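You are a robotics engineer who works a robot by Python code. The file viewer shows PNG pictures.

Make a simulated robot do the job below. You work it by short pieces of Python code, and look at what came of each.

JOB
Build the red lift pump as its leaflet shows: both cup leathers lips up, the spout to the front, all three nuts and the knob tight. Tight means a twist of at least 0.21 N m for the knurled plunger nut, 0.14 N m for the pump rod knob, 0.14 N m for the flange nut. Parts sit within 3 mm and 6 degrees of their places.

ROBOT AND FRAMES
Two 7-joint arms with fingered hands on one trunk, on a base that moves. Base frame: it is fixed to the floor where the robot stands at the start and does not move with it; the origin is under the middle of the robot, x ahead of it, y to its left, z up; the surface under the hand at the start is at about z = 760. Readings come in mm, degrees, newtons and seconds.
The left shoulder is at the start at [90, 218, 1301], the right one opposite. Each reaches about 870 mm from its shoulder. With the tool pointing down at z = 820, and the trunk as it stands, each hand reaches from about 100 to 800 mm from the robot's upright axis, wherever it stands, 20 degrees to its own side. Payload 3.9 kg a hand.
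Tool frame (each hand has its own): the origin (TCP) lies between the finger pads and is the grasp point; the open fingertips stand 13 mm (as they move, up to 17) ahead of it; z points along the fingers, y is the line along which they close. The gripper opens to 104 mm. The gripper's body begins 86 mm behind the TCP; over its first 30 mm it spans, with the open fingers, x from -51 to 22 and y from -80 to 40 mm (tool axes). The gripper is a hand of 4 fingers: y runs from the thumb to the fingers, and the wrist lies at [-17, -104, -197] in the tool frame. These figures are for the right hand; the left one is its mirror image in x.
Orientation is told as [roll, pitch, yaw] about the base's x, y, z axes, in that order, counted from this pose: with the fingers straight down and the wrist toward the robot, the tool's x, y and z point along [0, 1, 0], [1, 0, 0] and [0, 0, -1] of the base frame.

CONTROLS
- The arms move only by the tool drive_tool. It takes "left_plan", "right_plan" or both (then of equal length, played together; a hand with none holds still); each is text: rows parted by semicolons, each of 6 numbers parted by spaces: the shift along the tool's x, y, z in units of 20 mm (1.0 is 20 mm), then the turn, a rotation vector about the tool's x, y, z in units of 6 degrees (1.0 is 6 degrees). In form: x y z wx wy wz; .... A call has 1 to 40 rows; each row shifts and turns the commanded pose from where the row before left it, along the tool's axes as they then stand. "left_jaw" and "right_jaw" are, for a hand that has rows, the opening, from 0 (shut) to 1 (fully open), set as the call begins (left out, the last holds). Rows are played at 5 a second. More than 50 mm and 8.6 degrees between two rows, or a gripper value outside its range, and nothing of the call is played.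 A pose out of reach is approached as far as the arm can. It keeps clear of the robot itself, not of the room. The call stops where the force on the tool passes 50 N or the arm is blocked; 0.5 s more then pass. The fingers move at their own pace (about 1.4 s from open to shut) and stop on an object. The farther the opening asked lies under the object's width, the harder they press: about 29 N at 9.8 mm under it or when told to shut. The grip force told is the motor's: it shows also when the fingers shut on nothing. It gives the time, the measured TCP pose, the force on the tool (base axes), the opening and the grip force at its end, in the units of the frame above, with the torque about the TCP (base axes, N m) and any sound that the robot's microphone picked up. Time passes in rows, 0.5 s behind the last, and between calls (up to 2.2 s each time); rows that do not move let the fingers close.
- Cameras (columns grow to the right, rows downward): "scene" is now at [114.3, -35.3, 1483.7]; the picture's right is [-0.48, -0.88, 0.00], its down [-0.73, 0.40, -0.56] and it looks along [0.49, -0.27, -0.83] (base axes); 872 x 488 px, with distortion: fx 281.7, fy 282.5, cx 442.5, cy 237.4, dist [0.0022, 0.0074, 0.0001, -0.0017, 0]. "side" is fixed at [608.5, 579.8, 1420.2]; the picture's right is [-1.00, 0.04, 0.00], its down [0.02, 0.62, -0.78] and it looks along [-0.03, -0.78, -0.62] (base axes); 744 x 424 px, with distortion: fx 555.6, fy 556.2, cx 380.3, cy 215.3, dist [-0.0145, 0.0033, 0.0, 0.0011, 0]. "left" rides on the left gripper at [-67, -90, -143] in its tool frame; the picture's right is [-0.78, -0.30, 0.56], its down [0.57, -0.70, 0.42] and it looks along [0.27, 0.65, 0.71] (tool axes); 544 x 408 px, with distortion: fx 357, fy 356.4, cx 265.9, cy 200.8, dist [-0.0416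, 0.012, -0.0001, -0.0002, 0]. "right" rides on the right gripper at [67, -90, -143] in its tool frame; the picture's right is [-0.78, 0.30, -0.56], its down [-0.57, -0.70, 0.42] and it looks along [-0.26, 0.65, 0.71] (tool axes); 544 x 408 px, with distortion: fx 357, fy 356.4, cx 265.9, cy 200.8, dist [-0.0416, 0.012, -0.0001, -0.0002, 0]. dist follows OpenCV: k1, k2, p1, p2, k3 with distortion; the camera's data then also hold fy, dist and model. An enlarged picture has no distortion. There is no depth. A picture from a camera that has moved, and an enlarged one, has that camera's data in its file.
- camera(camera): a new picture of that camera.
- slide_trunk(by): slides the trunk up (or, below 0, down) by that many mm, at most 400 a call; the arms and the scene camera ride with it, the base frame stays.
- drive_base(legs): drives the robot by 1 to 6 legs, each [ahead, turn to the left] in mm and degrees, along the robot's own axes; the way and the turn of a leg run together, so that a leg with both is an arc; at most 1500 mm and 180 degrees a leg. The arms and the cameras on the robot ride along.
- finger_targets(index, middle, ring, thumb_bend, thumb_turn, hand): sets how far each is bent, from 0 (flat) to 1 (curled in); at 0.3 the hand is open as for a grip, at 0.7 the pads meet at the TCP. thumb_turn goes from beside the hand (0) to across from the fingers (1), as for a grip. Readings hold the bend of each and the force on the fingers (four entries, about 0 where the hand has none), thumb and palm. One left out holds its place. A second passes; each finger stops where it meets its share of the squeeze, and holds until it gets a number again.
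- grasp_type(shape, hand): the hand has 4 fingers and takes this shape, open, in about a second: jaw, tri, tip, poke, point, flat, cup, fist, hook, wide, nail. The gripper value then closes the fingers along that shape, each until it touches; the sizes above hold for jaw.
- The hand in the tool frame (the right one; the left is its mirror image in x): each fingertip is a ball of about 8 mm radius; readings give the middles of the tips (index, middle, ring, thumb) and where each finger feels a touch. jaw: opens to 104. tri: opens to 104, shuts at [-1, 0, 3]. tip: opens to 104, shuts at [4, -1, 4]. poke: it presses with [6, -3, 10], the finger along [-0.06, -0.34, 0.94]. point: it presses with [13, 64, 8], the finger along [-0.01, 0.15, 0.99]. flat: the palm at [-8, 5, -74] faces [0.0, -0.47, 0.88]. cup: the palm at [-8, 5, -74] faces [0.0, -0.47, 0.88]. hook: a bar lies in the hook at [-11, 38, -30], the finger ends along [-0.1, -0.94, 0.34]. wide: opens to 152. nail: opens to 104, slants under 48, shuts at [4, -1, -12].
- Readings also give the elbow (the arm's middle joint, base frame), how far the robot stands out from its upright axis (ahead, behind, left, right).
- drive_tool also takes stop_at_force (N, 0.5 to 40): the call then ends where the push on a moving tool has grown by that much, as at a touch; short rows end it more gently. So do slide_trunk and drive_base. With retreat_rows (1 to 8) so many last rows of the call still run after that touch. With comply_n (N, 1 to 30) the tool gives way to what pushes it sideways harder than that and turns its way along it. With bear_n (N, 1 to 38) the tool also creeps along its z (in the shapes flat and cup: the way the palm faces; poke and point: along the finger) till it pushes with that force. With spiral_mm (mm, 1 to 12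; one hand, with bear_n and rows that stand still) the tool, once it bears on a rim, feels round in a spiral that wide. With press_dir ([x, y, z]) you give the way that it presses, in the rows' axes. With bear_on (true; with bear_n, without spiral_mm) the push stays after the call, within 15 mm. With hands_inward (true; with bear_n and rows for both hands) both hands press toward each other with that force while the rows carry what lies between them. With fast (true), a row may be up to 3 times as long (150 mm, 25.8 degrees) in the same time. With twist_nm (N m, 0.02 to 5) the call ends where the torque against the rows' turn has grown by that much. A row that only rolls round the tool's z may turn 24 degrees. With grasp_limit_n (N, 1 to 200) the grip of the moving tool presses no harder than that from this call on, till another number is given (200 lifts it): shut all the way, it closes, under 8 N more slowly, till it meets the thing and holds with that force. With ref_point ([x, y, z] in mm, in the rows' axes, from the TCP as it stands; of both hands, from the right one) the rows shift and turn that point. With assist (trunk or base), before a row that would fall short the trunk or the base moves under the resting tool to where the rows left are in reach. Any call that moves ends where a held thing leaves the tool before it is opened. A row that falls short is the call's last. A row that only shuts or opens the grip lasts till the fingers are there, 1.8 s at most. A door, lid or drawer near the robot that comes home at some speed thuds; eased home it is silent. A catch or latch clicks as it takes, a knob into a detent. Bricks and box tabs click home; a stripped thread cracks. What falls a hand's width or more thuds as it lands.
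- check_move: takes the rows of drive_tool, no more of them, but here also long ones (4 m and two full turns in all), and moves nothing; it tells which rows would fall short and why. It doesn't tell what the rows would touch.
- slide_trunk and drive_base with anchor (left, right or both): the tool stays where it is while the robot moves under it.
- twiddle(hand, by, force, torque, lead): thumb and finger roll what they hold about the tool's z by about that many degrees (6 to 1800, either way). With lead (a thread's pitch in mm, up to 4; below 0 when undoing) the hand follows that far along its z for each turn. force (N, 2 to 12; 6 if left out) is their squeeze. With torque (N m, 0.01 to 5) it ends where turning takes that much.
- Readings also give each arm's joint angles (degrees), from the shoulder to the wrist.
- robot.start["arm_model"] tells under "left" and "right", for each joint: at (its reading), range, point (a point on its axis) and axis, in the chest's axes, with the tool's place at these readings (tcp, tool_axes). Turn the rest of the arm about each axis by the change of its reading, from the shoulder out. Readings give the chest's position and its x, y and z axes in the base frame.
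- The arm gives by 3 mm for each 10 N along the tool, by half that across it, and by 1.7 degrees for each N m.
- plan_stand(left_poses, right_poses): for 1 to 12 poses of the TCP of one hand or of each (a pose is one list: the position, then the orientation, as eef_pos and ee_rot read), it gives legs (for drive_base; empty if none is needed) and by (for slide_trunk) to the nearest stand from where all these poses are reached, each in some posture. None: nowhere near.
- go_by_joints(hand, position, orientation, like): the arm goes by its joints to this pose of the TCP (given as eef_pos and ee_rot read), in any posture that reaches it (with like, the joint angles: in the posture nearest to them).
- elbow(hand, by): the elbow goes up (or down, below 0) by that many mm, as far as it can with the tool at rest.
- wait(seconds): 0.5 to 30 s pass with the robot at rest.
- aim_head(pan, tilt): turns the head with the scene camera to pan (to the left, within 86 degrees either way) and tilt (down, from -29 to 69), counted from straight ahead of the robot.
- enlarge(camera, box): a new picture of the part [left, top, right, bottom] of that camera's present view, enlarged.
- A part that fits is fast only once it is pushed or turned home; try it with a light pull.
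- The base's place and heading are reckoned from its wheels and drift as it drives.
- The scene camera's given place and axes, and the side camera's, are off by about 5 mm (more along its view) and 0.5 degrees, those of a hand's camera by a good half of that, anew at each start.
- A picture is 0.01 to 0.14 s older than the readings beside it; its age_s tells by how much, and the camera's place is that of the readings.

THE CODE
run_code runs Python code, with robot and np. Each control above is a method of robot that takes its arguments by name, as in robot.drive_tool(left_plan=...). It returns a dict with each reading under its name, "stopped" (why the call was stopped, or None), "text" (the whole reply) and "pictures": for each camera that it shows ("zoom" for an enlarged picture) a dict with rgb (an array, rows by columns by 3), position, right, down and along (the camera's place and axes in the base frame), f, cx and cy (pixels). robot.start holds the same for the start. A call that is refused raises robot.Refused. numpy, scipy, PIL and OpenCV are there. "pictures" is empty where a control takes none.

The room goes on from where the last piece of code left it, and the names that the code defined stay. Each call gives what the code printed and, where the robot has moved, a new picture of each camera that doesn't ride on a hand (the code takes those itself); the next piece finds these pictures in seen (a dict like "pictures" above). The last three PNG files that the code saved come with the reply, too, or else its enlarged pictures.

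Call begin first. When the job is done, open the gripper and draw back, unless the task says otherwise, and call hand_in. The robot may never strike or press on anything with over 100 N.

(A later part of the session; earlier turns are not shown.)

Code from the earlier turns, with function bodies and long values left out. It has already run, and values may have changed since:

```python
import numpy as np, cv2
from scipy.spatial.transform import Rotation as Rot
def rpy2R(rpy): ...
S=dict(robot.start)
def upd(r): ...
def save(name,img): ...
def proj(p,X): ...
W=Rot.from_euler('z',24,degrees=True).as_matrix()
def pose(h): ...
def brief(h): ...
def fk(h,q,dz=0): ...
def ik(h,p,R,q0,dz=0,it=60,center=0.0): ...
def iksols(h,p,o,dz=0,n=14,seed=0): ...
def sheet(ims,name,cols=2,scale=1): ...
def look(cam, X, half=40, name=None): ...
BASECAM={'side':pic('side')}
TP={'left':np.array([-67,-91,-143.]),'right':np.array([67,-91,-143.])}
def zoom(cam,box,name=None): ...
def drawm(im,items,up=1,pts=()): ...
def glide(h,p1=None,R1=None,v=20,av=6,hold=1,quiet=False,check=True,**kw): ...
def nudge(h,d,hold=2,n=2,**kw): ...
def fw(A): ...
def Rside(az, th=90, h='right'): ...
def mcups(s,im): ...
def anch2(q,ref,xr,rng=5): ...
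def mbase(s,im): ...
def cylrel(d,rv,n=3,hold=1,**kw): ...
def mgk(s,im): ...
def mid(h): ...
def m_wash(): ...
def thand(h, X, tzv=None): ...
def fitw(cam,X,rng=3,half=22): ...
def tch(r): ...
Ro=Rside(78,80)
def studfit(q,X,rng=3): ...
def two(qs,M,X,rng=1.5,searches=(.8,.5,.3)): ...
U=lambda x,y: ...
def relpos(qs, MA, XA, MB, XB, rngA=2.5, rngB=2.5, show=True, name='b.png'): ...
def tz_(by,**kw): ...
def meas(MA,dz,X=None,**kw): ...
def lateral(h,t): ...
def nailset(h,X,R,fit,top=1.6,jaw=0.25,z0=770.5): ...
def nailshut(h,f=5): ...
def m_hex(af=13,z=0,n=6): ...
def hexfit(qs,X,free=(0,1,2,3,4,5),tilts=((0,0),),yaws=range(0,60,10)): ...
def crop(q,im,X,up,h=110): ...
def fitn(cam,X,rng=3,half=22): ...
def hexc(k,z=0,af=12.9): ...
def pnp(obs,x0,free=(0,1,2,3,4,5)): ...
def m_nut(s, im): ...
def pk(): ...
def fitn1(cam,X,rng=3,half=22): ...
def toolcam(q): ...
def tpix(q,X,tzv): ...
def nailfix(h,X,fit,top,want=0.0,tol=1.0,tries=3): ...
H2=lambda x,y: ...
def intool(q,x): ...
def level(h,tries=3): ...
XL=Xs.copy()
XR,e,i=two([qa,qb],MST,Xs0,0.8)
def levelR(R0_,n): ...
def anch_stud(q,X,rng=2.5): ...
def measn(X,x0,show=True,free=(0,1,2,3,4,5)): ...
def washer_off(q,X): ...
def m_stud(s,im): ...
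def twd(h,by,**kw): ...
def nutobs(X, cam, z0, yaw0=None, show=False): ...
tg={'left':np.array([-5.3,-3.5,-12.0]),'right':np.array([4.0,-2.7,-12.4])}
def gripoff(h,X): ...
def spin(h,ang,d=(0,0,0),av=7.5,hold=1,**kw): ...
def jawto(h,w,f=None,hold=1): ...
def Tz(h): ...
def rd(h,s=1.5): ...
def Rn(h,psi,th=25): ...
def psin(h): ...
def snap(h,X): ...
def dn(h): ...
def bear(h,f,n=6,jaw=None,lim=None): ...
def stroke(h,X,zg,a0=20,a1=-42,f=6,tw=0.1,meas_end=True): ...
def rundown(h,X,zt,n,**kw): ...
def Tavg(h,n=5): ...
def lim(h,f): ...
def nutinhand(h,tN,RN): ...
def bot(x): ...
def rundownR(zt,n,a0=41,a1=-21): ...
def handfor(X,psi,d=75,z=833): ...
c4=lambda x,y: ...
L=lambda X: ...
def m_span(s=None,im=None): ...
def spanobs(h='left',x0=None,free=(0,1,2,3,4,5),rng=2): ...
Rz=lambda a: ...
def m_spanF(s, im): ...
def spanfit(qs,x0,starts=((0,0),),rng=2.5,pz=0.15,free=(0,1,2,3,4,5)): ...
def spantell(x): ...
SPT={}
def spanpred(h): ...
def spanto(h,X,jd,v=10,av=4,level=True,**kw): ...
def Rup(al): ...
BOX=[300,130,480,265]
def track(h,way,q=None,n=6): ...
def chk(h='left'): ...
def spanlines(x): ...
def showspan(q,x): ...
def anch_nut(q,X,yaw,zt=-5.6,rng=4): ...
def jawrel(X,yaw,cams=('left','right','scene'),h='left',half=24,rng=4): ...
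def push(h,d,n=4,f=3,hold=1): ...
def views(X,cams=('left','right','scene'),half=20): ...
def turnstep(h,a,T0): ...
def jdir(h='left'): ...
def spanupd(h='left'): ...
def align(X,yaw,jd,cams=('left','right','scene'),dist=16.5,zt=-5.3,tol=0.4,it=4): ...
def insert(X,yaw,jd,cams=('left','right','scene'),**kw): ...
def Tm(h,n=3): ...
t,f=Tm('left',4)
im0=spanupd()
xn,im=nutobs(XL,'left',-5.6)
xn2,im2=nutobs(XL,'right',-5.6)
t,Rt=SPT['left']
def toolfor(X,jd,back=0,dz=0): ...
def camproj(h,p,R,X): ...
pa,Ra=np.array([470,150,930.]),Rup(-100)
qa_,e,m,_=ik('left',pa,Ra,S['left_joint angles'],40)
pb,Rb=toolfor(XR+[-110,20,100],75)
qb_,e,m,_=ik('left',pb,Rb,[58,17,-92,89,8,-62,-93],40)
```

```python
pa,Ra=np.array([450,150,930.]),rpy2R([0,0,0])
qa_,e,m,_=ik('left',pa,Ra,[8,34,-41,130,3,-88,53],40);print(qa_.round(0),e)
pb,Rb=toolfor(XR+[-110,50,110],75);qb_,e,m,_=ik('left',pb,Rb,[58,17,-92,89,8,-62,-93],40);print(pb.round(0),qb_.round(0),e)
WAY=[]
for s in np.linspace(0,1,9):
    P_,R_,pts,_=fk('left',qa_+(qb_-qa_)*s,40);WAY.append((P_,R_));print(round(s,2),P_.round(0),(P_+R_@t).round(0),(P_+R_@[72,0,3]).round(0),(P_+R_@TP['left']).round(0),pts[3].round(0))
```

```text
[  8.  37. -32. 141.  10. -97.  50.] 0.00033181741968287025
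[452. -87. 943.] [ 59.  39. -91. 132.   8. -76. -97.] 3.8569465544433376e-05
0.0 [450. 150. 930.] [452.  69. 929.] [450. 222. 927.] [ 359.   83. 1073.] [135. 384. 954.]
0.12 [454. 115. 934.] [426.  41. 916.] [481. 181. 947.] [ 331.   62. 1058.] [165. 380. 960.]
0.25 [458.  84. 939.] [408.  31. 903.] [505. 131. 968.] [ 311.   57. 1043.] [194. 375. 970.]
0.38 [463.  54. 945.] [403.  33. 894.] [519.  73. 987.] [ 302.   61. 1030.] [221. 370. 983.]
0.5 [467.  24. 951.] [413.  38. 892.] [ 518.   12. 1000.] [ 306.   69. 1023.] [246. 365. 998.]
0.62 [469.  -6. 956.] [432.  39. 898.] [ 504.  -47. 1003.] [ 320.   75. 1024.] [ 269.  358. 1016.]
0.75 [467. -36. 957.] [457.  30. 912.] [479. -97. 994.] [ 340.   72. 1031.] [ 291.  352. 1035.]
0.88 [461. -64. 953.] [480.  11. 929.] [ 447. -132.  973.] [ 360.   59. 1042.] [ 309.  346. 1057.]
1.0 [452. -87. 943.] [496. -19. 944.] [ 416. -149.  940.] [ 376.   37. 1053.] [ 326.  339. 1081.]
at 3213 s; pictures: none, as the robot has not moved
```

```python
tz_(40);ims=[]
glide('right',[490,-220,960],Ro,v=25);print(S['right_joint angles'])
glide('right',[560,-280,980],[0,0,45],v=25,av=7);print(S['right_joint angles'])
glide('right',[625,-250,980],[0,0,85],v=25,av=7);print(S['right_joint angles'])
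glide('left',[480,170,900],Rup(-100),v=14,av=6);chk()
glide('left',[480,190,920],Rside(-85,80,'left'),v=16,av=7);chk()
glide('left',[455,150,930],[0,0,0],v=16,av=7);chk()
sheet(ims+[look('right',XR,20)['rgb']],'a.png')
```

```text
right p [ 488.9 -220.1  960.2] rpy [ 80.2  -0.2 -12. ] F [-0.3  0.7 -0.5] T [-0.    0.01 -0.04] w 35.6 gf 0.1 ff [0.0, 0.0, 0.0, 0.1, 0.1, 0.0] stop: None
[-22.1, 61.5, 3.3, 124.8, 126.3, -19.4, 14.4]
right p [ 562.2 -280.9  979. ] rpy [ 0.4  0.1 44.8] F [0.  0.4 0. ] T [-0.04  0.01 -0.02] w 35.6 gf 0.0 ff [0.0, 0.0, 0.0, 0.1, 0.1, 0.1] stop: None
[27.4, 79.0, -23.1, 114.1, 90.1, -59.9, -9.6]
right p [ 624.8 -249.1  980.4] rpy [ 0.  -0.1 85. ] F [ 0.  -0.5  0.7] T [ 0.04 -0.02 -0.01] w 35.6 gf 0.2 ff [0.0, 0.0, 0.0, 0.0, 0.0, 0.0] stop: None
[52.0, 55.9, -31.1, 79.5, 101.9, -86.9, -57.7]
left p [479.5 168.5 899.9] rpy [ 96.6  89.7 176.2] F [-0.5  0.6 -1. ] T [ 0.    0.   -0.01] w 0.3 gf 12.6 ff [6.5, 4.8, 0.0, 0.0, 10.8, 0.0] stop: None
    [6.5, 4.8, 0.0, 0.0, 10.8, 0.0] ['left_touch: [[-7.7, 3.0, 2.7], [10.9, 2.8, 3.1], -, [0.7, -1.7, 4.0]]'] [14.7, 57.3, -18.6, 103.6, 110.5, -81.1, 103.8]
left p [480.3 191.6 918. ] rpy [-80.   -0.4   5.4] F [ 0.2  0.2 -0.9] T [ 0.03  0.   -0.01] w 0.3 gf 13.1 ff [6.0, 5.0, 0.0, 0.0, 11.0, 0.1] stop: None
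    [6.0, 5.0, 0.0, 0.0, 11.0, 0.1] ['left_touch: [[-7.9, 3.2, 3.1], [10.9, 1.8, 3.3], -, [1.4, -2.3, 3.4]]'] [-18.0, 36.5, 3.7, 120.6, 103.4, -40.9, 18.0]
left p [455.  148.7 931. ] rpy [0. 0. 0.] F [ 0.3  0.  -1.1] T [ 0.    0.   -0.02] w 0.1 gf 13.3 ff [6.7, 4.0, 0.0, 0.1, 10.6, 0.0] stop: None
    [6.7, 4.0, 0.0, 0.1, 10.6, 0.0] ['left_touch: [[-8.0, 2.9, 2.7], [10.5, 1.6, 3.3], -, [-0.7, -1.9, 3.5]]'] [17.1, 54.7, -39.1, 142.7, 20.6, -90.6, 64.9]
at 3234 s; pictures: scene, side, a.png
```

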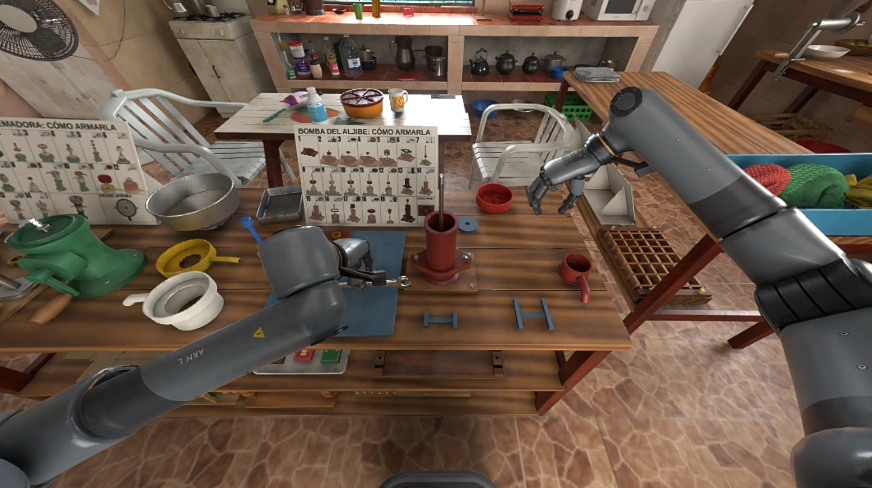

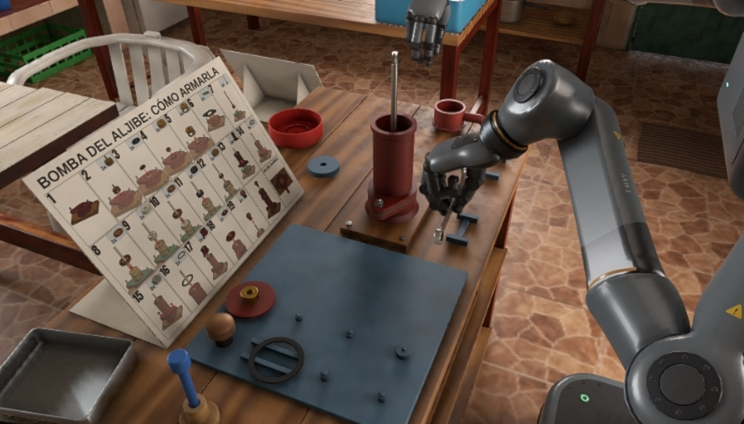

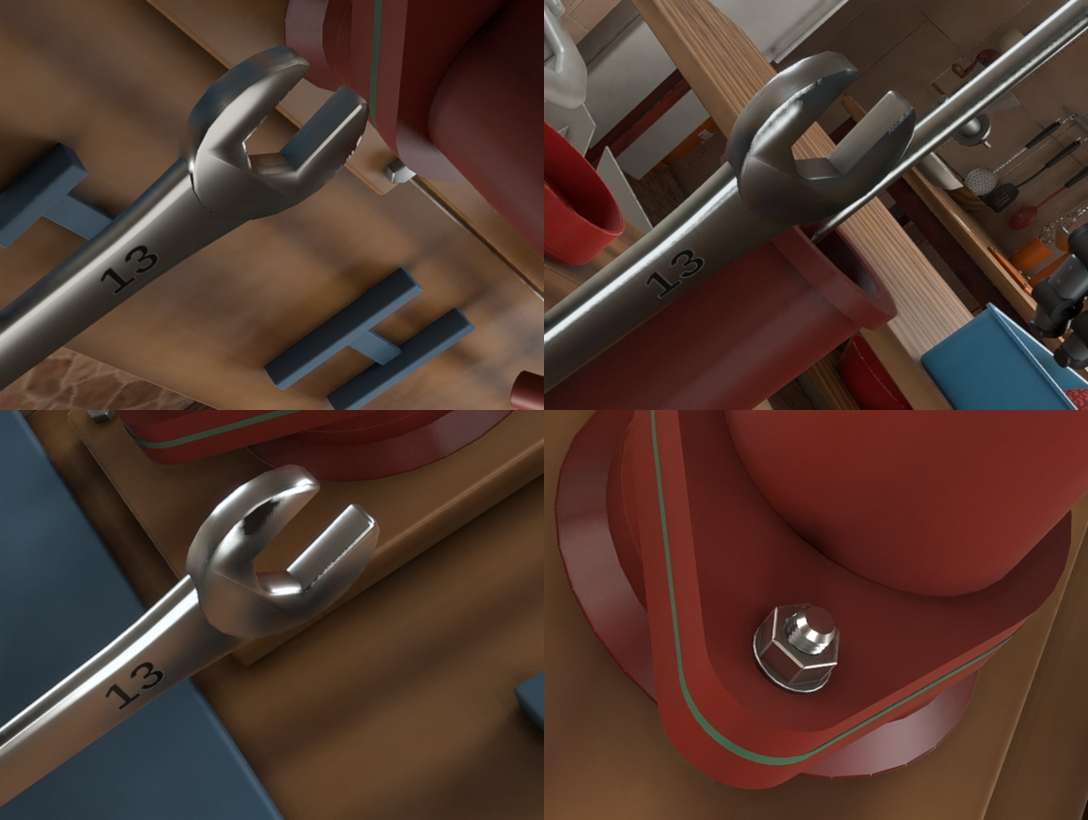

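```python
def pinchz(h='left'):
    t,Rt=SPT[h];a=Rt@fw(165);c=t+Rt@[0,0,-2.65];g=c-a*c[0]/a[0];print('  handle middle at the pinch',g.round(1),'axis',a.round(3),'normal',Rt[:,2].round(2))
pinchz();ims=[spanupd()];pinchz()
for k in (2,4,6,8):
    P_,R_=WAY[k];glide('left',P_+[0,0,-10],R_,v=14,av=7,quiet=True);print(pose('left')[0].round(0),S['left_joint angles'],S['left_finger forces'])
ims.append(spanupd());pinchz()
xn,im=nutobs(XR,'right',-5.7)
sheet(ims+[im],'a.png',cols=3)
```

```text
handle middle at the pinch [0.  1.2 4.4] axis [ 1.   -0.05  0.04] normal [-0.04 -0.99 -0.12]
  in tool [-81.4  -0.7  -0.7] 101 0.04  head [456.3  66.9 930.9] jaw dir -86.9 ring end up -1.6 roll -83.8
  handle middle at the pinch [ 0.  -0.1  1.7] axis [ 1.   -0.03  0.03] normal [-0.02 -0.99 -0.1 ]
[459.  84. 930.] [35.4, 54.4, -59.7, 140.7, 17.8, -83.8, 30.5] [6.7, 4.8, 0.0, 0.0, 11.5, 0.1]
[466.  24. 941.] [52.4, 50.6, -77.6, 138.3, 14.8, -78.5, -4.8] [6.9, 4.8, 0.1, 0.1, 11.4, 0.1]
[465. -37. 946.] [67.9, 45.3, -93.6, 135.3, 13.6, -73.4, -41.8] [6.6, 5.1, 0.0, 0.0, 10.9, 0.0]
[453. -87. 933.] [83.3, 39.0, -109.8, 131.7, 11.5, -68.0, -75.3] [6.5, 5.2, 0.0, 0.0, 11.0, 0.0]
  in tool [-80.9  -9.8 -10.5] 50 0.07  head [489.7 -13.  945.4] jaw dir 71.3 ring end up 4.2 roll -3.7
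  handle middle at the pinch [ 0.  -0.1  1.7] axis [ 1.   -0.03  0.03] normal [-0.02 -0.99 -0.1 ]
  nut top -4.91 yaw 17.4 0.77 (array([1.5, 0.2, 0. ]), 93, 0.07)
at 3246 s; pictures: scene, side, a.png
```

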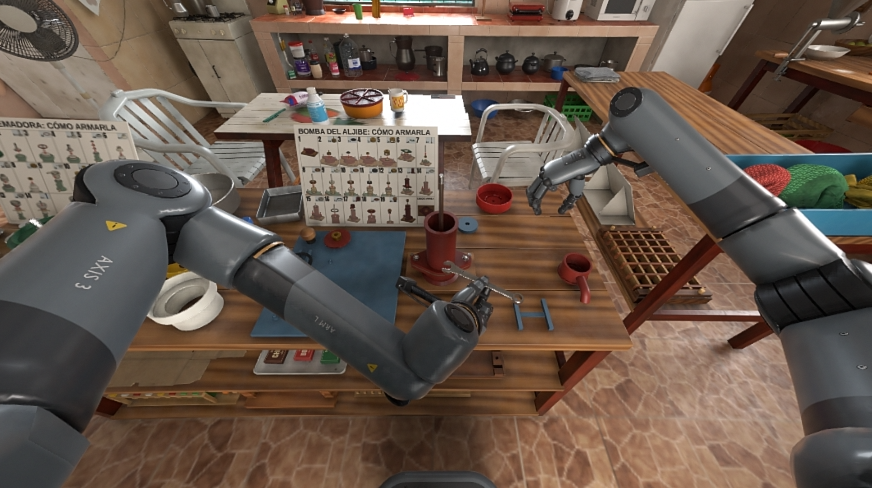

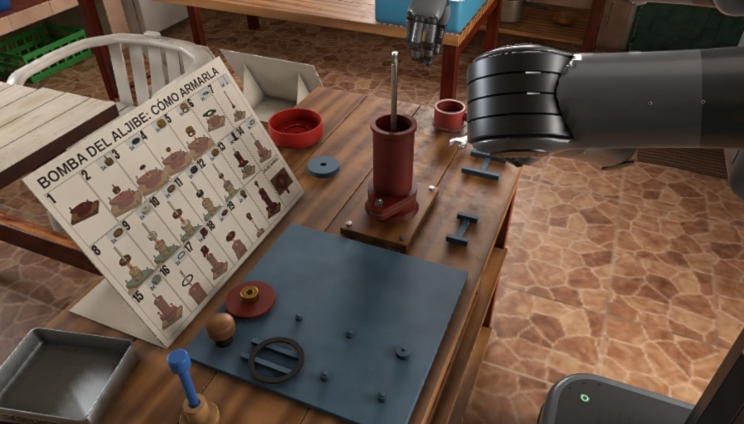

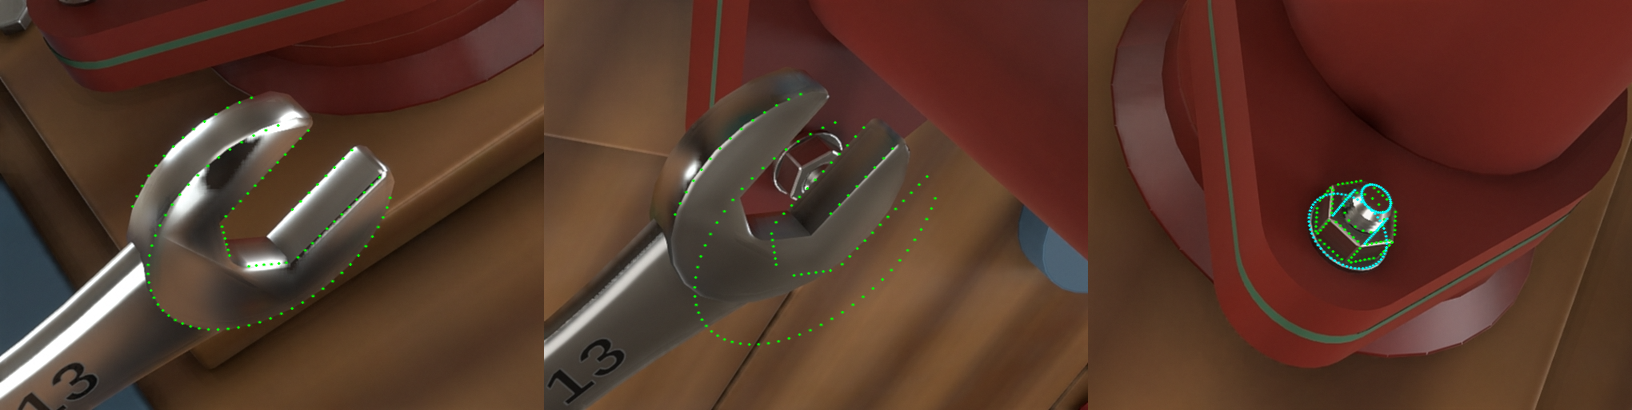

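```python
def spanupd(h='left',rng=2,starts=((0,0),)):
    xp=spanpred(h);qq=look(h,xp[:3],22);xp[:3]=qq['tcp']+qq['R']@SPT[h][0]
    x,n,m=spanfit([qq],xp,rng=rng,pz=0.08,starts=starts);t=intool(qq,x)
    print('  in tool',t[0].round(1),n,m,end='');spantell(x)
    if n>80: SPT[h]=t
    return drawm(qq,[(m_spanF,x)])
im0=spanupd(rng=7,starts=((0,0),(4,0),(-4,0),(0,3),(0,-3)));pinchz()
r=upd(robot.elbow(hand='left',by=-70));print(S['left_joint angles'],W@np.array(S['left_elbow']))
im1=spanupd(rng=3);pinchz()
sheet([im0,im1,look('scene',pose('left')[0],30)['rgb'][40:450,164:708]],'a.png',cols=3)
```

```text
in tool [-81.2   1.2  -1.5] 99 0.07  head [496.5 -16.5 933.4] jaw dir 74.8 ring end up 0.1 roll -0.9
  handle middle at the pinch [ 0.  -0.   1.7] axis [ 1.   -0.05  0.04] normal [-0.04 -0.99 -0.1 ]
[67.1, 39.8, -98.3, 131.2, 8.8, -72.7, -89.1] [ 344.38  334.6  1117.3 ]
  in tool [-81.2   1.3  -1.5] 100 0.07  head [496.1 -16.4 934.9] jaw dir 74.6 ring end up 0.2 roll -0.9
  handle middle at the pinch [0.  0.  1.5] axis [ 1.   -0.05  0.03] normal [-0.04 -0.99 -0.1 ]
at 3247 s; pictures: scene, side, a.png
```

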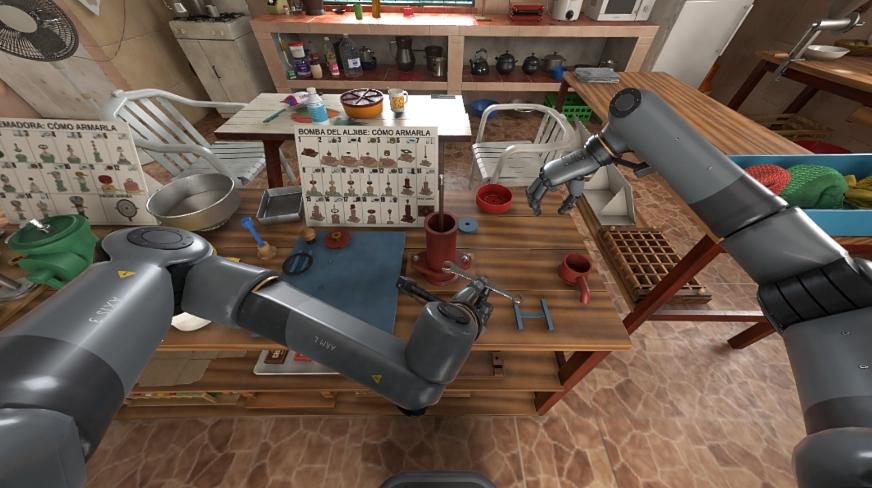

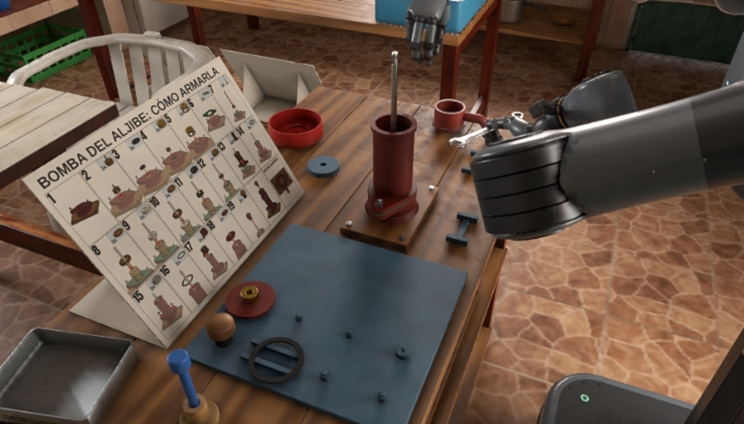

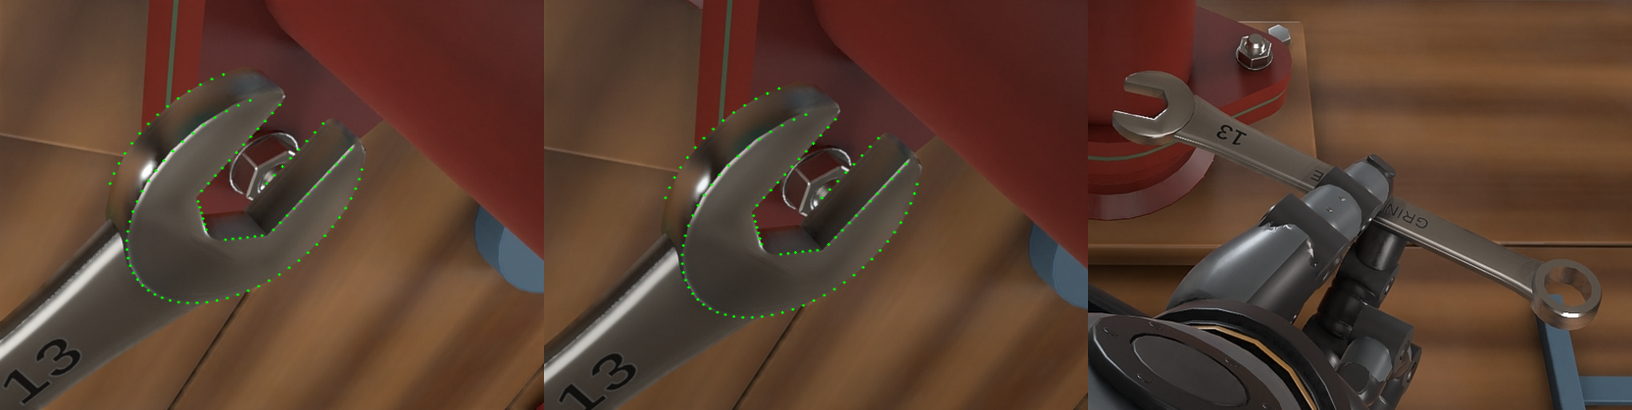

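```python
r=spanto('left',[540,-105,890],85,v=12,av=5)
r=spanto('left',XR+[0,0,22]-26*fw(106),106,v=10,av=4,stop_at_force=3)
if r.get('stopped'): raise RuntimeError('touch')
r=upd(robot.slide_trunk(by=-20,stop_at_force=2));print(r['stopped']);brief('left');print(S['left_joint angles'],S['chest position'])
im0=spanupd(rng=4);pinchz()
xn,im=nutobs(XR,'left',-5.4);xn,im2=nutobs(XR,'right',-5.4)
d,ims=jawrel(XR,16)
sheet([im0,im,im2]+ims,'a.png',cols=3)
```

```text
at [ 542.5 -104.6  888.4] F [ 0.4 -0.1 -0.9] [67.5, 14.3, -95.9, 99.9, 13.4, -74.3, -84.2] 
  at [612.8 -92.9 861.8] F [-0.9 -0.1 -1.8] [68.2, -1.9, -92.1, 65.8, 20.4, -73.8, -79.9] 
None
left p [ 612.  -174.9  840.5] rpy [-25.   83.8 154. ] F [ 0.7 -0.  -0.7] T [0. 0. 0.] w 0.9 gf 12.9 ff [6.6, 5.5, 0.0, 0.0, 11.4, 0.0] stop: None
[67.9, -2.0, -91.9, 65.5, 20.1, -73.7, -80.1] [0.3, -0.0, 1168.3]
  in tool [-81.1   2.1   0.2] 106 0.05  head [614.  -93.8 842.1] jaw dir 105.7 ring end up 0.0 roll -0.4
  handle middle at the pinch [0.  0.5 2.5] axis [ 1.   -0.05  0.03] normal [-0.05 -0.99 -0.09]
  nut top -5.77 yaw 13.9 0.64 (array([-0.9,  0.7,  0. ]), 97, 0.07)
  nut top -4.92 yaw 16.5 0.76 (array([2.5, 0.1, 0. ]), 96, 0.07)
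    left (array([-1. ,  0.7,  0. ]), 102, 0.05) [  8.5 -26.    2.6] 101 0.05
    right (array([2.5, 0.1, 0. ]), 81, 0.1) [  8.4 -26.4   2.7] 81 0.07
    scene (array([-2.5,  0.5,  0. ]), 52, 0.2) [  8.4 -26.2   2.7] 55 0.19
  jaw - stud top [  8.49 -26.11   2.55] [0.15, 0.12, 0.08]
at 3256 s; pictures: scene, side, a.png
```

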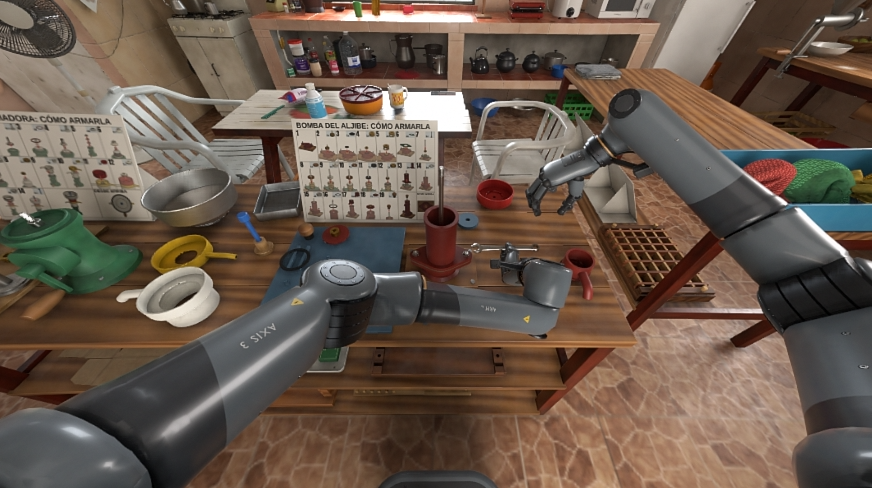

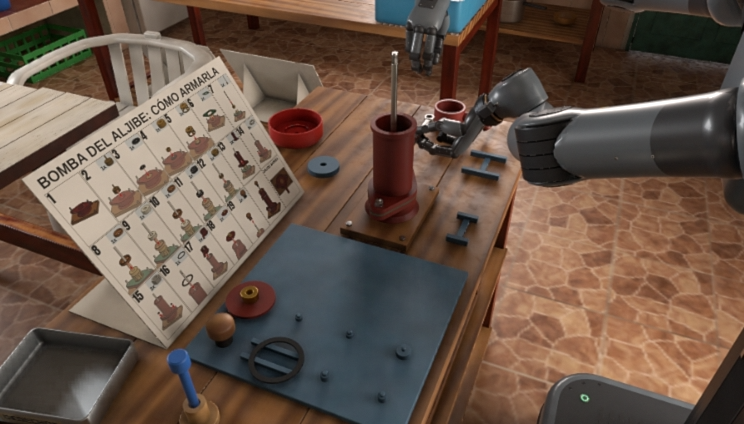

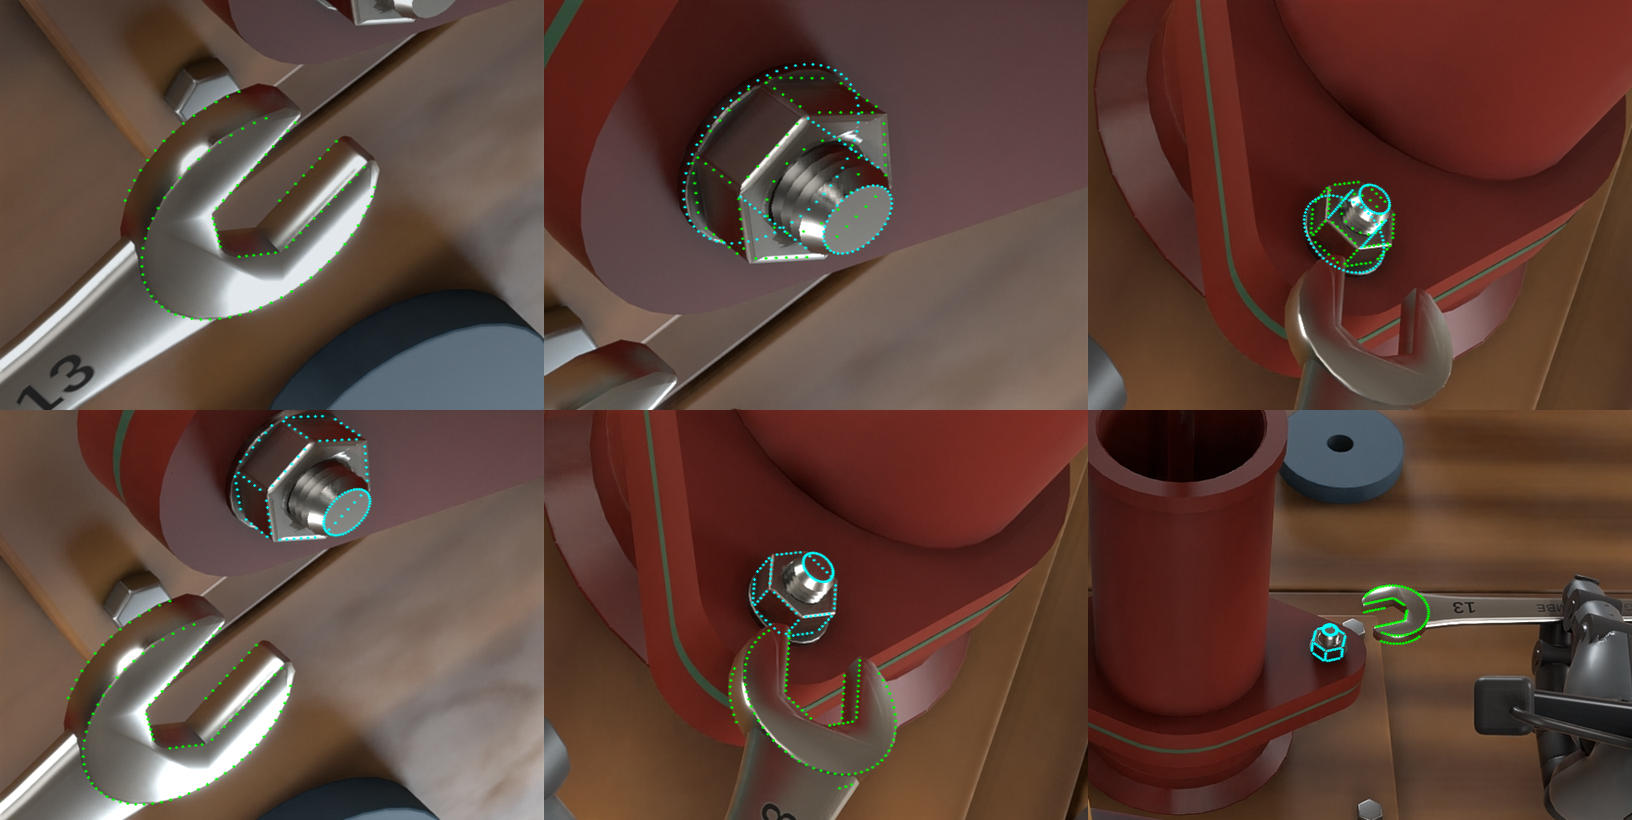

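```python
r=upd(robot.slide_trunk(by=-7.6,stop_at_force=2));print(r['stopped'])
d,ims=insert(XR,15.2,105.2,it=5)
sheet(ims,'a.png',cols=3)
```

```text
None
    left (array([-1.6,  0.6,  0. ]), 91, 0.04) [  9.1 -25.6  -5.4] 97 0.05
    right (array([2.3, 0.2, 0. ]), 80, 0.12) [  8.4 -26.2  -4.9] 84 0.07
    scene (array([-2.5,  0.4,  0. ]), 54, 0.19) [  8.4 -26.   -4.9] 54 0.19
  jaw - stud top [  8.45 -25.89  -5.05] [0.24, 0.15, 0.13]
  along -27.2 side -1.37 up 0.25 jaw 105.6
    left (array([-0.6,  1.7,  0. ]), 104, 0.04) [  4.6 -15.8  -4.9] 94 0.05
    right (array([2.4, 0.1, 0. ]), 78, 0.13) [  4.1 -15.9  -4.7] 88 0.06
    scene (array([-2.5,  0.6,  0. ]), 53, 0.2) [  4.4 -16.1  -4.7] 57 0.17
  jaw - stud top [  4.14 -15.95  -4.53] [0.14, 0.09, 0.1]
  along -16.5 side 0.19 up 0.77 jaw 105.5
    left (array([-0.7,  1.6,  0. ]), 103, 0.05) [  4.9 -16.   -5.3] 96 0.05
    right (array([2.3, 0.2, 0. ]), 78, 0.12) [  4.3 -16.2  -5.1] 88 0.06
    scene (array([-2.5,  0.5,  0. ]), 50, 0.22) [  4.4 -16.3  -5.1] 64 0.17
  jaw - stud top [  4.32 -16.17  -4.95] [0.2, 0.11, 0.1]
  along -16.7 side 0.07 up 0.35 jaw 105.5
left p [ 606.3 -162.1  832. ] rpy [-24.9  83.6 154. ] F [-0.4 -1.6 -0.6] T [-0.02  0.    0.03] w 1.0 gf 13.0 ff [6.8, 5.6, 0.1, 0.0, 11.5, 0.0] stop: stopped in row 4 (left hand): the force on the tool changed by as much as was asked; the commanded pose now lies on the row's line, as far along as the tool got
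    left (array([-1.6,  1.9,  0. ]), 98, 0.05) [  5.4 -13.4  -6.6] 97 0.05
    right (array([-0. , -2.8,  0. ]), 95, 0.09) [  3.8 -13.3  -5.7] 91 0.06
    scene (array([-2.5,  0.5,  0. ]), 46, 0.23) [  4.2 -13.9  -5.7] 59 0.17
  jaw - stud top [  3.7  -13.72  -5.26] [0.18, 0.05, 0.15]
at 3261 s; pictures: scene, side, a.png
```

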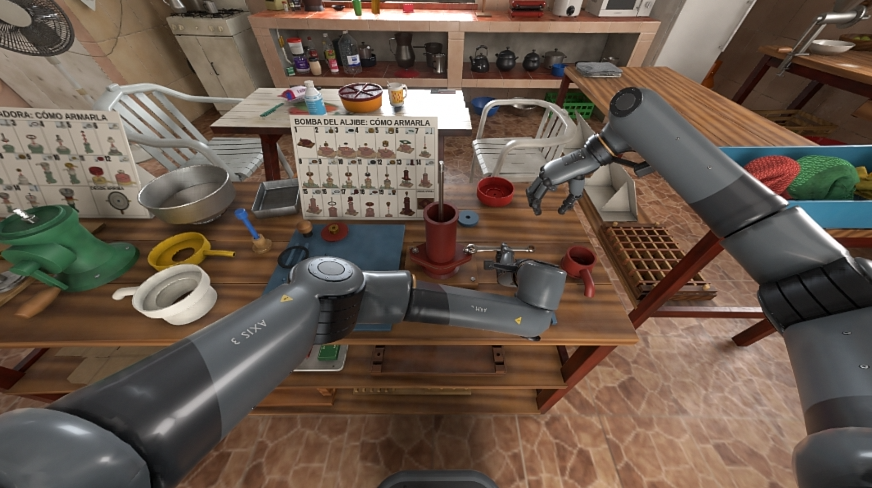

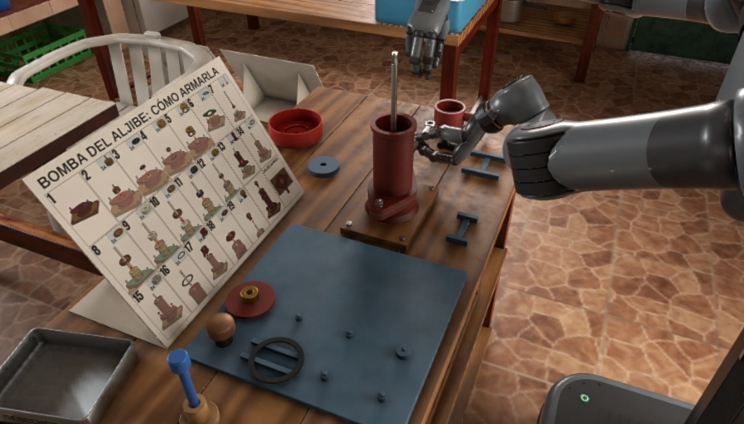

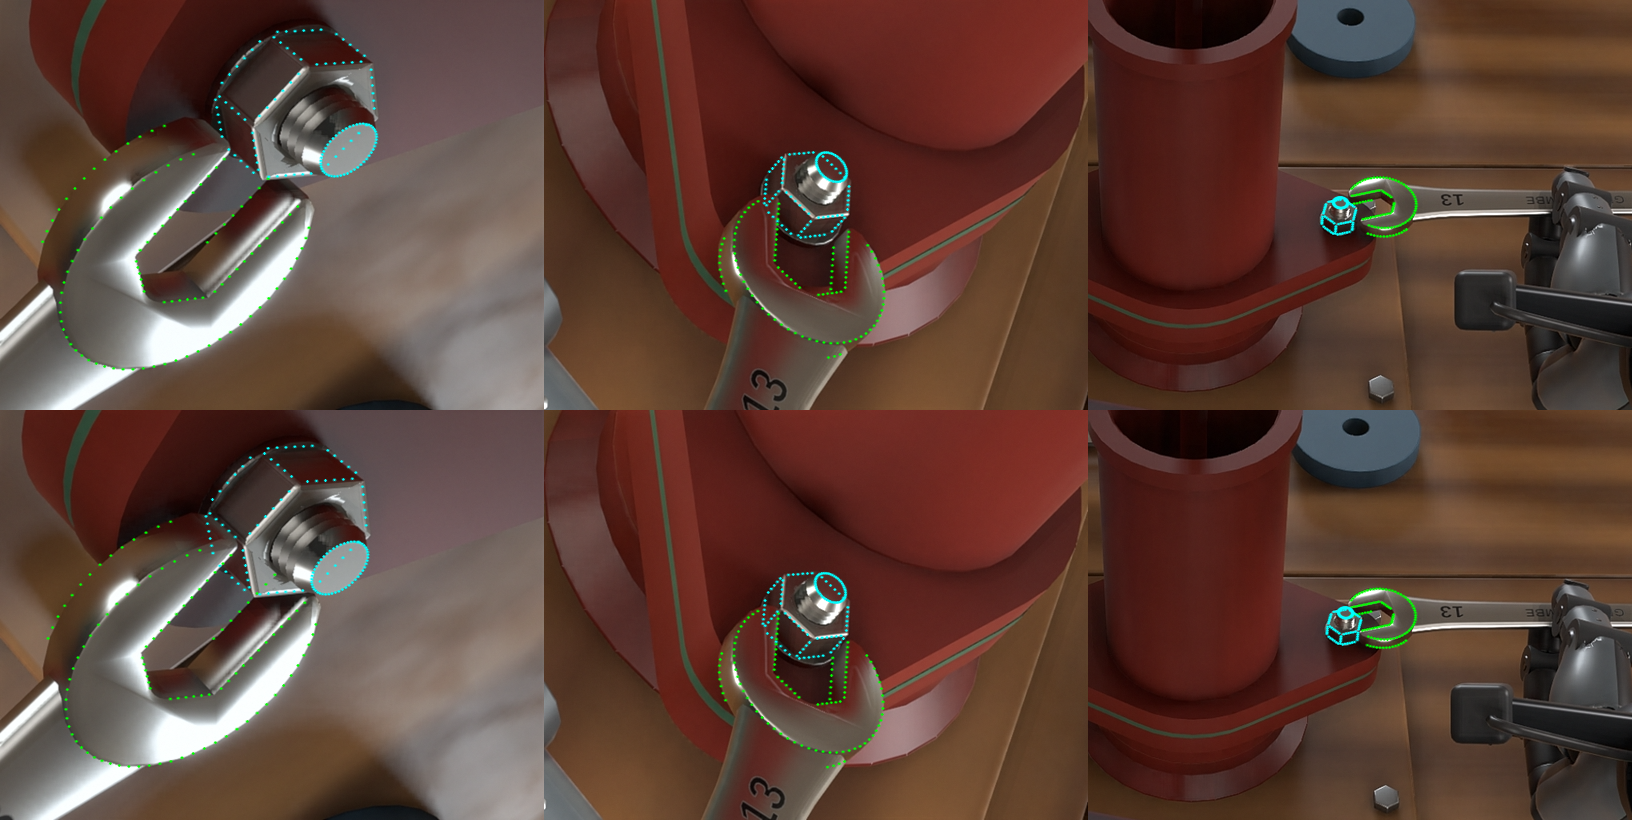

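```python
sheet([cv2.resize(look(c,XR+[2,-5,-6],8)['rgb'][100:310,170:380],None,fx=4,fy=4,interpolation=cv2.INTER_CUBIC) for c in('right',)]+[cv2.resize(look('left',XR+[2,-5,-6],8)['rgb'],None,fx=2,fy=2,interpolation=cv2.INTER_CUBIC)],'b.png')
nudge('left',-1.2*fw(105.2)+0.6*fw(15.2),n=2,hold=2)
d,ims=jawrel(XR,15.2,half=20);print(d@fw(105.2),d@fw(195.2))
r=push('left',6*fw(105.2),n=6,f=2.5)
d,ims2=jawrel(XR,15.2,half=20);print(d@fw(105.2),d@fw(195.2))
sheet(ims+ims2,'a.png',cols=3)
```

```text
left (array([-3.1,  0.8,  0. ]), 98, 0.04) [  5.5 -13.1  -5.3] 98 0.05
    right (array([ 0.1, -2.6,  0. ]), 90, 0.09) [  4.  -12.8  -4.8] 90 0.06
    scene (array([-2.6,  0.5,  0. ]), 52, 0.2) [  4.8 -13.5  -4.8] 58 0.14
  jaw - stud top [  3.96 -13.35  -4.04] [0.07, 0.13, 0.12]
-13.92325081760451 -0.3177571313335601
left p [ 606.3 -156.6  831. ] rpy [-24.9  83.7 154. ] F [ 0.5  0.1 -1.5] T [0.   0.04 0.04] w 1.0 gf 13.5 ff [6.5, 5.2, 0.0, 0.1, 11.0, 0.1] stop: None
    left (array([-3.5,  0.6,  0. ]), 78, 0.11) [ 5.6 -7.8 -7.7] 85 0.07
    right (array([ 0.1, -2.6,  0. ]), 88, 0.07) [ 2.6 -6.6 -6.8] 77 0.09
    scene (array([-2.3,  0.8,  0. ]), 51, 0.18) [ 3.8 -8.7 -6.8] 51 0.2
  jaw - stud top [ 2.18 -8.28 -4.95] [0.17, 0.06, 0.13]
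-8.56652123619635 0.06557508732777424
at 3263 s; pictures: scene, side, a.png
```

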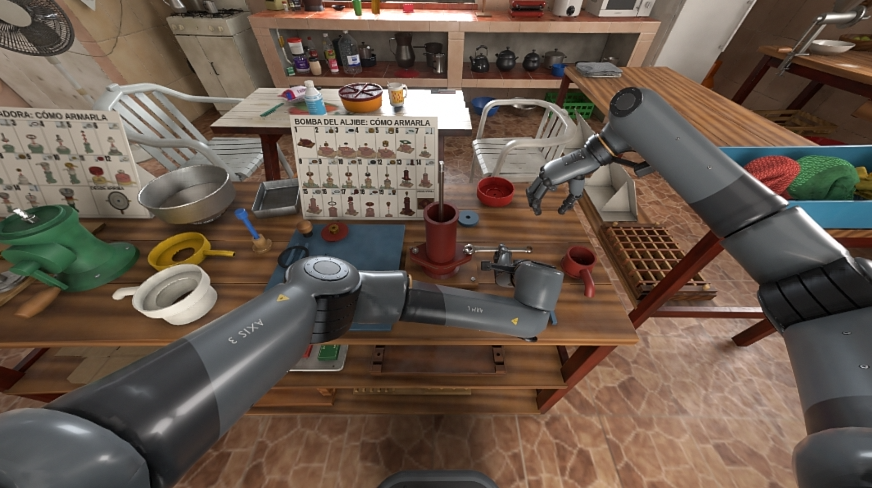

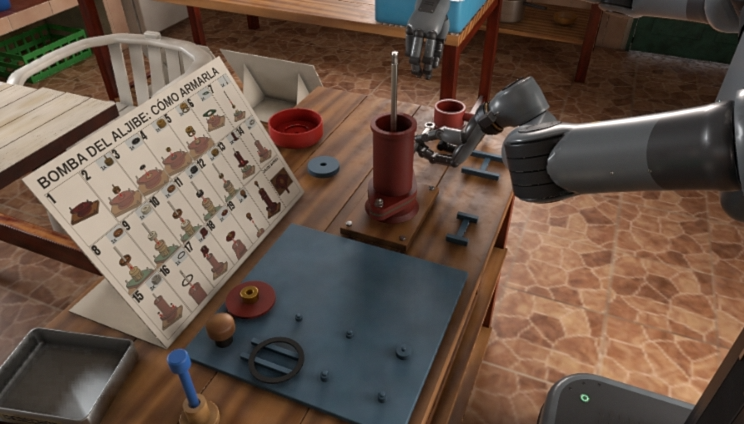

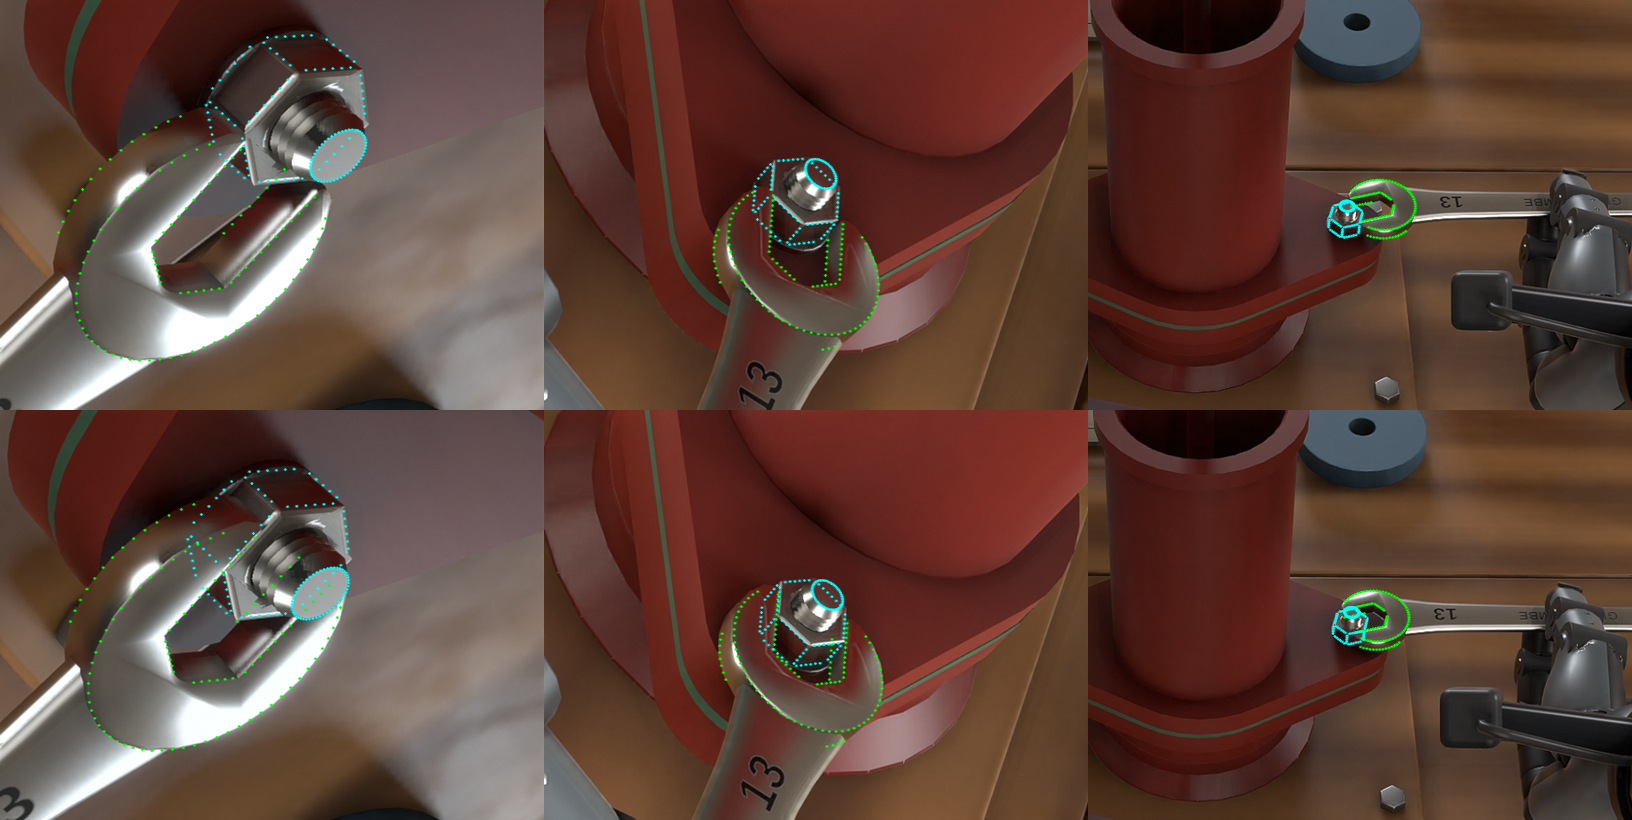

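```python
r=push('left',7.6*fw(105.2),n=6,f=2.5)
d,ims=jawrel(XR,15.2,half=20);al=d@fw(105.2);print(al,d@fw(195.2))
if al>-3:
    tg['left']=SPT['left'][0]+SPT['left'][1]@np.array([-al,0,0]);print(Tm('left',3));hi=0
    for k in range(10):
        t=turnstep('left',-4,0);ims.append(zoom('left',BOX)['rgb'])
        hi+=t>0.19
        if t>0.32 or hi>=4: break
sheet(ims[:3]+ims[3:][-6:],'a.png',cols=3)
```

```text
left p [ 604.7 -149.1  833.4] rpy [-24.8  83.7 154.1] F [ 0.3 -0.1 -0.9] T [-0.03 -0.01  0.  ] w 1.0 gf 13.3 ff [6.5, 5.2, 0.0, 0.0, 11.0, 0.0] stop: None
    left (array([-2.3,  1.6,  0. ]), 69, 0.07) [ 2.7 -0.8 -6.2] 84 0.06
    right (array([ 0.1, -2.7,  0. ]), 86, 0.06) [ 0.4 -1.  -4.4] 83 0.09
    scene (array([-2.6,  0.5,  0. ]), 62, 0.13) [ 0.4 -0.9 -4.4] 58 0.17
  jaw - stud top [ 0.4  -0.96 -4.37] [0.05, 0.02, 0.04]
-1.0348932186762523 -0.1292078736883287
(np.float64(0.015047914927492188), array([ 0.1 , -0.31, -0.96]))
jaw 101.7 head [605.5 -68.6 833. ] T 0.116 F [ 1.4 -1.4 -0.9] [6.4, 5.1, 0.0, 0.0, 10.9, 0.0] 
jaw 97.8 head [607.  -68.2 833.6] T 0.122 F [ 1.5 -0.7 -0.4] [6.5, 4.9, 0.1, 0.0, 10.9, 0.0] 
jaw 93.9 head [606.8 -68.1 834.6] T 0.107 F [ 1.2 -1.9 -0.7] [6.6, 4.9, 0.1, 0.1, 10.6, 0.0] 
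jaw 90.1 head [605.7 -67.4 834. ] T 0.171 F [ 2.1 -1.6 -1.1] [6.6, 4.9, 0.1, 0.0, 10.3, 0.0] 
jaw 85.6 head [606.  -67.9 833.9] T 0.173 F [ 1.6 -2.  -0.7] [5.9, 5.2, 0.0, 0.1, 10.4, 0.0] 
jaw 81.7 head [607.1 -67.7 835.3] T 0.126 F [ 1.2 -1.5 -0.4] [5.9, 5.2, 0.0, 0.0, 10.6, 0.0] 
jaw 77.8 head [607.2 -66.9 833.6] T 0.205 F [ 2.1 -1.2 -0.6] [6.1, 5.5, 0.0, 0.0, 10.9, 0.1] 
jaw 73.5 head [605.7 -67.7 834. ] T 0.175 F [ 1.5 -1.7 -0.8] [6.4, 5.2, 0.0, 0.1, 10.7, 0.1] 
jaw 69.5 head [606.6 -68.  835. ] T 0.183 F [ 2.5 -0.4 -0.8] [6.2, 5.2, 0.1, 0.1, 10.7, 0.0] 
jaw 65.7 head [606.8 -68.3 834. ] T 0.229 F [ 2.8 -0.8 -0.4] [6.0, 5.2, 0.0, 0.0, 10.6, 0.0]
at 3287 s; pictures: scene, side, a.png
```

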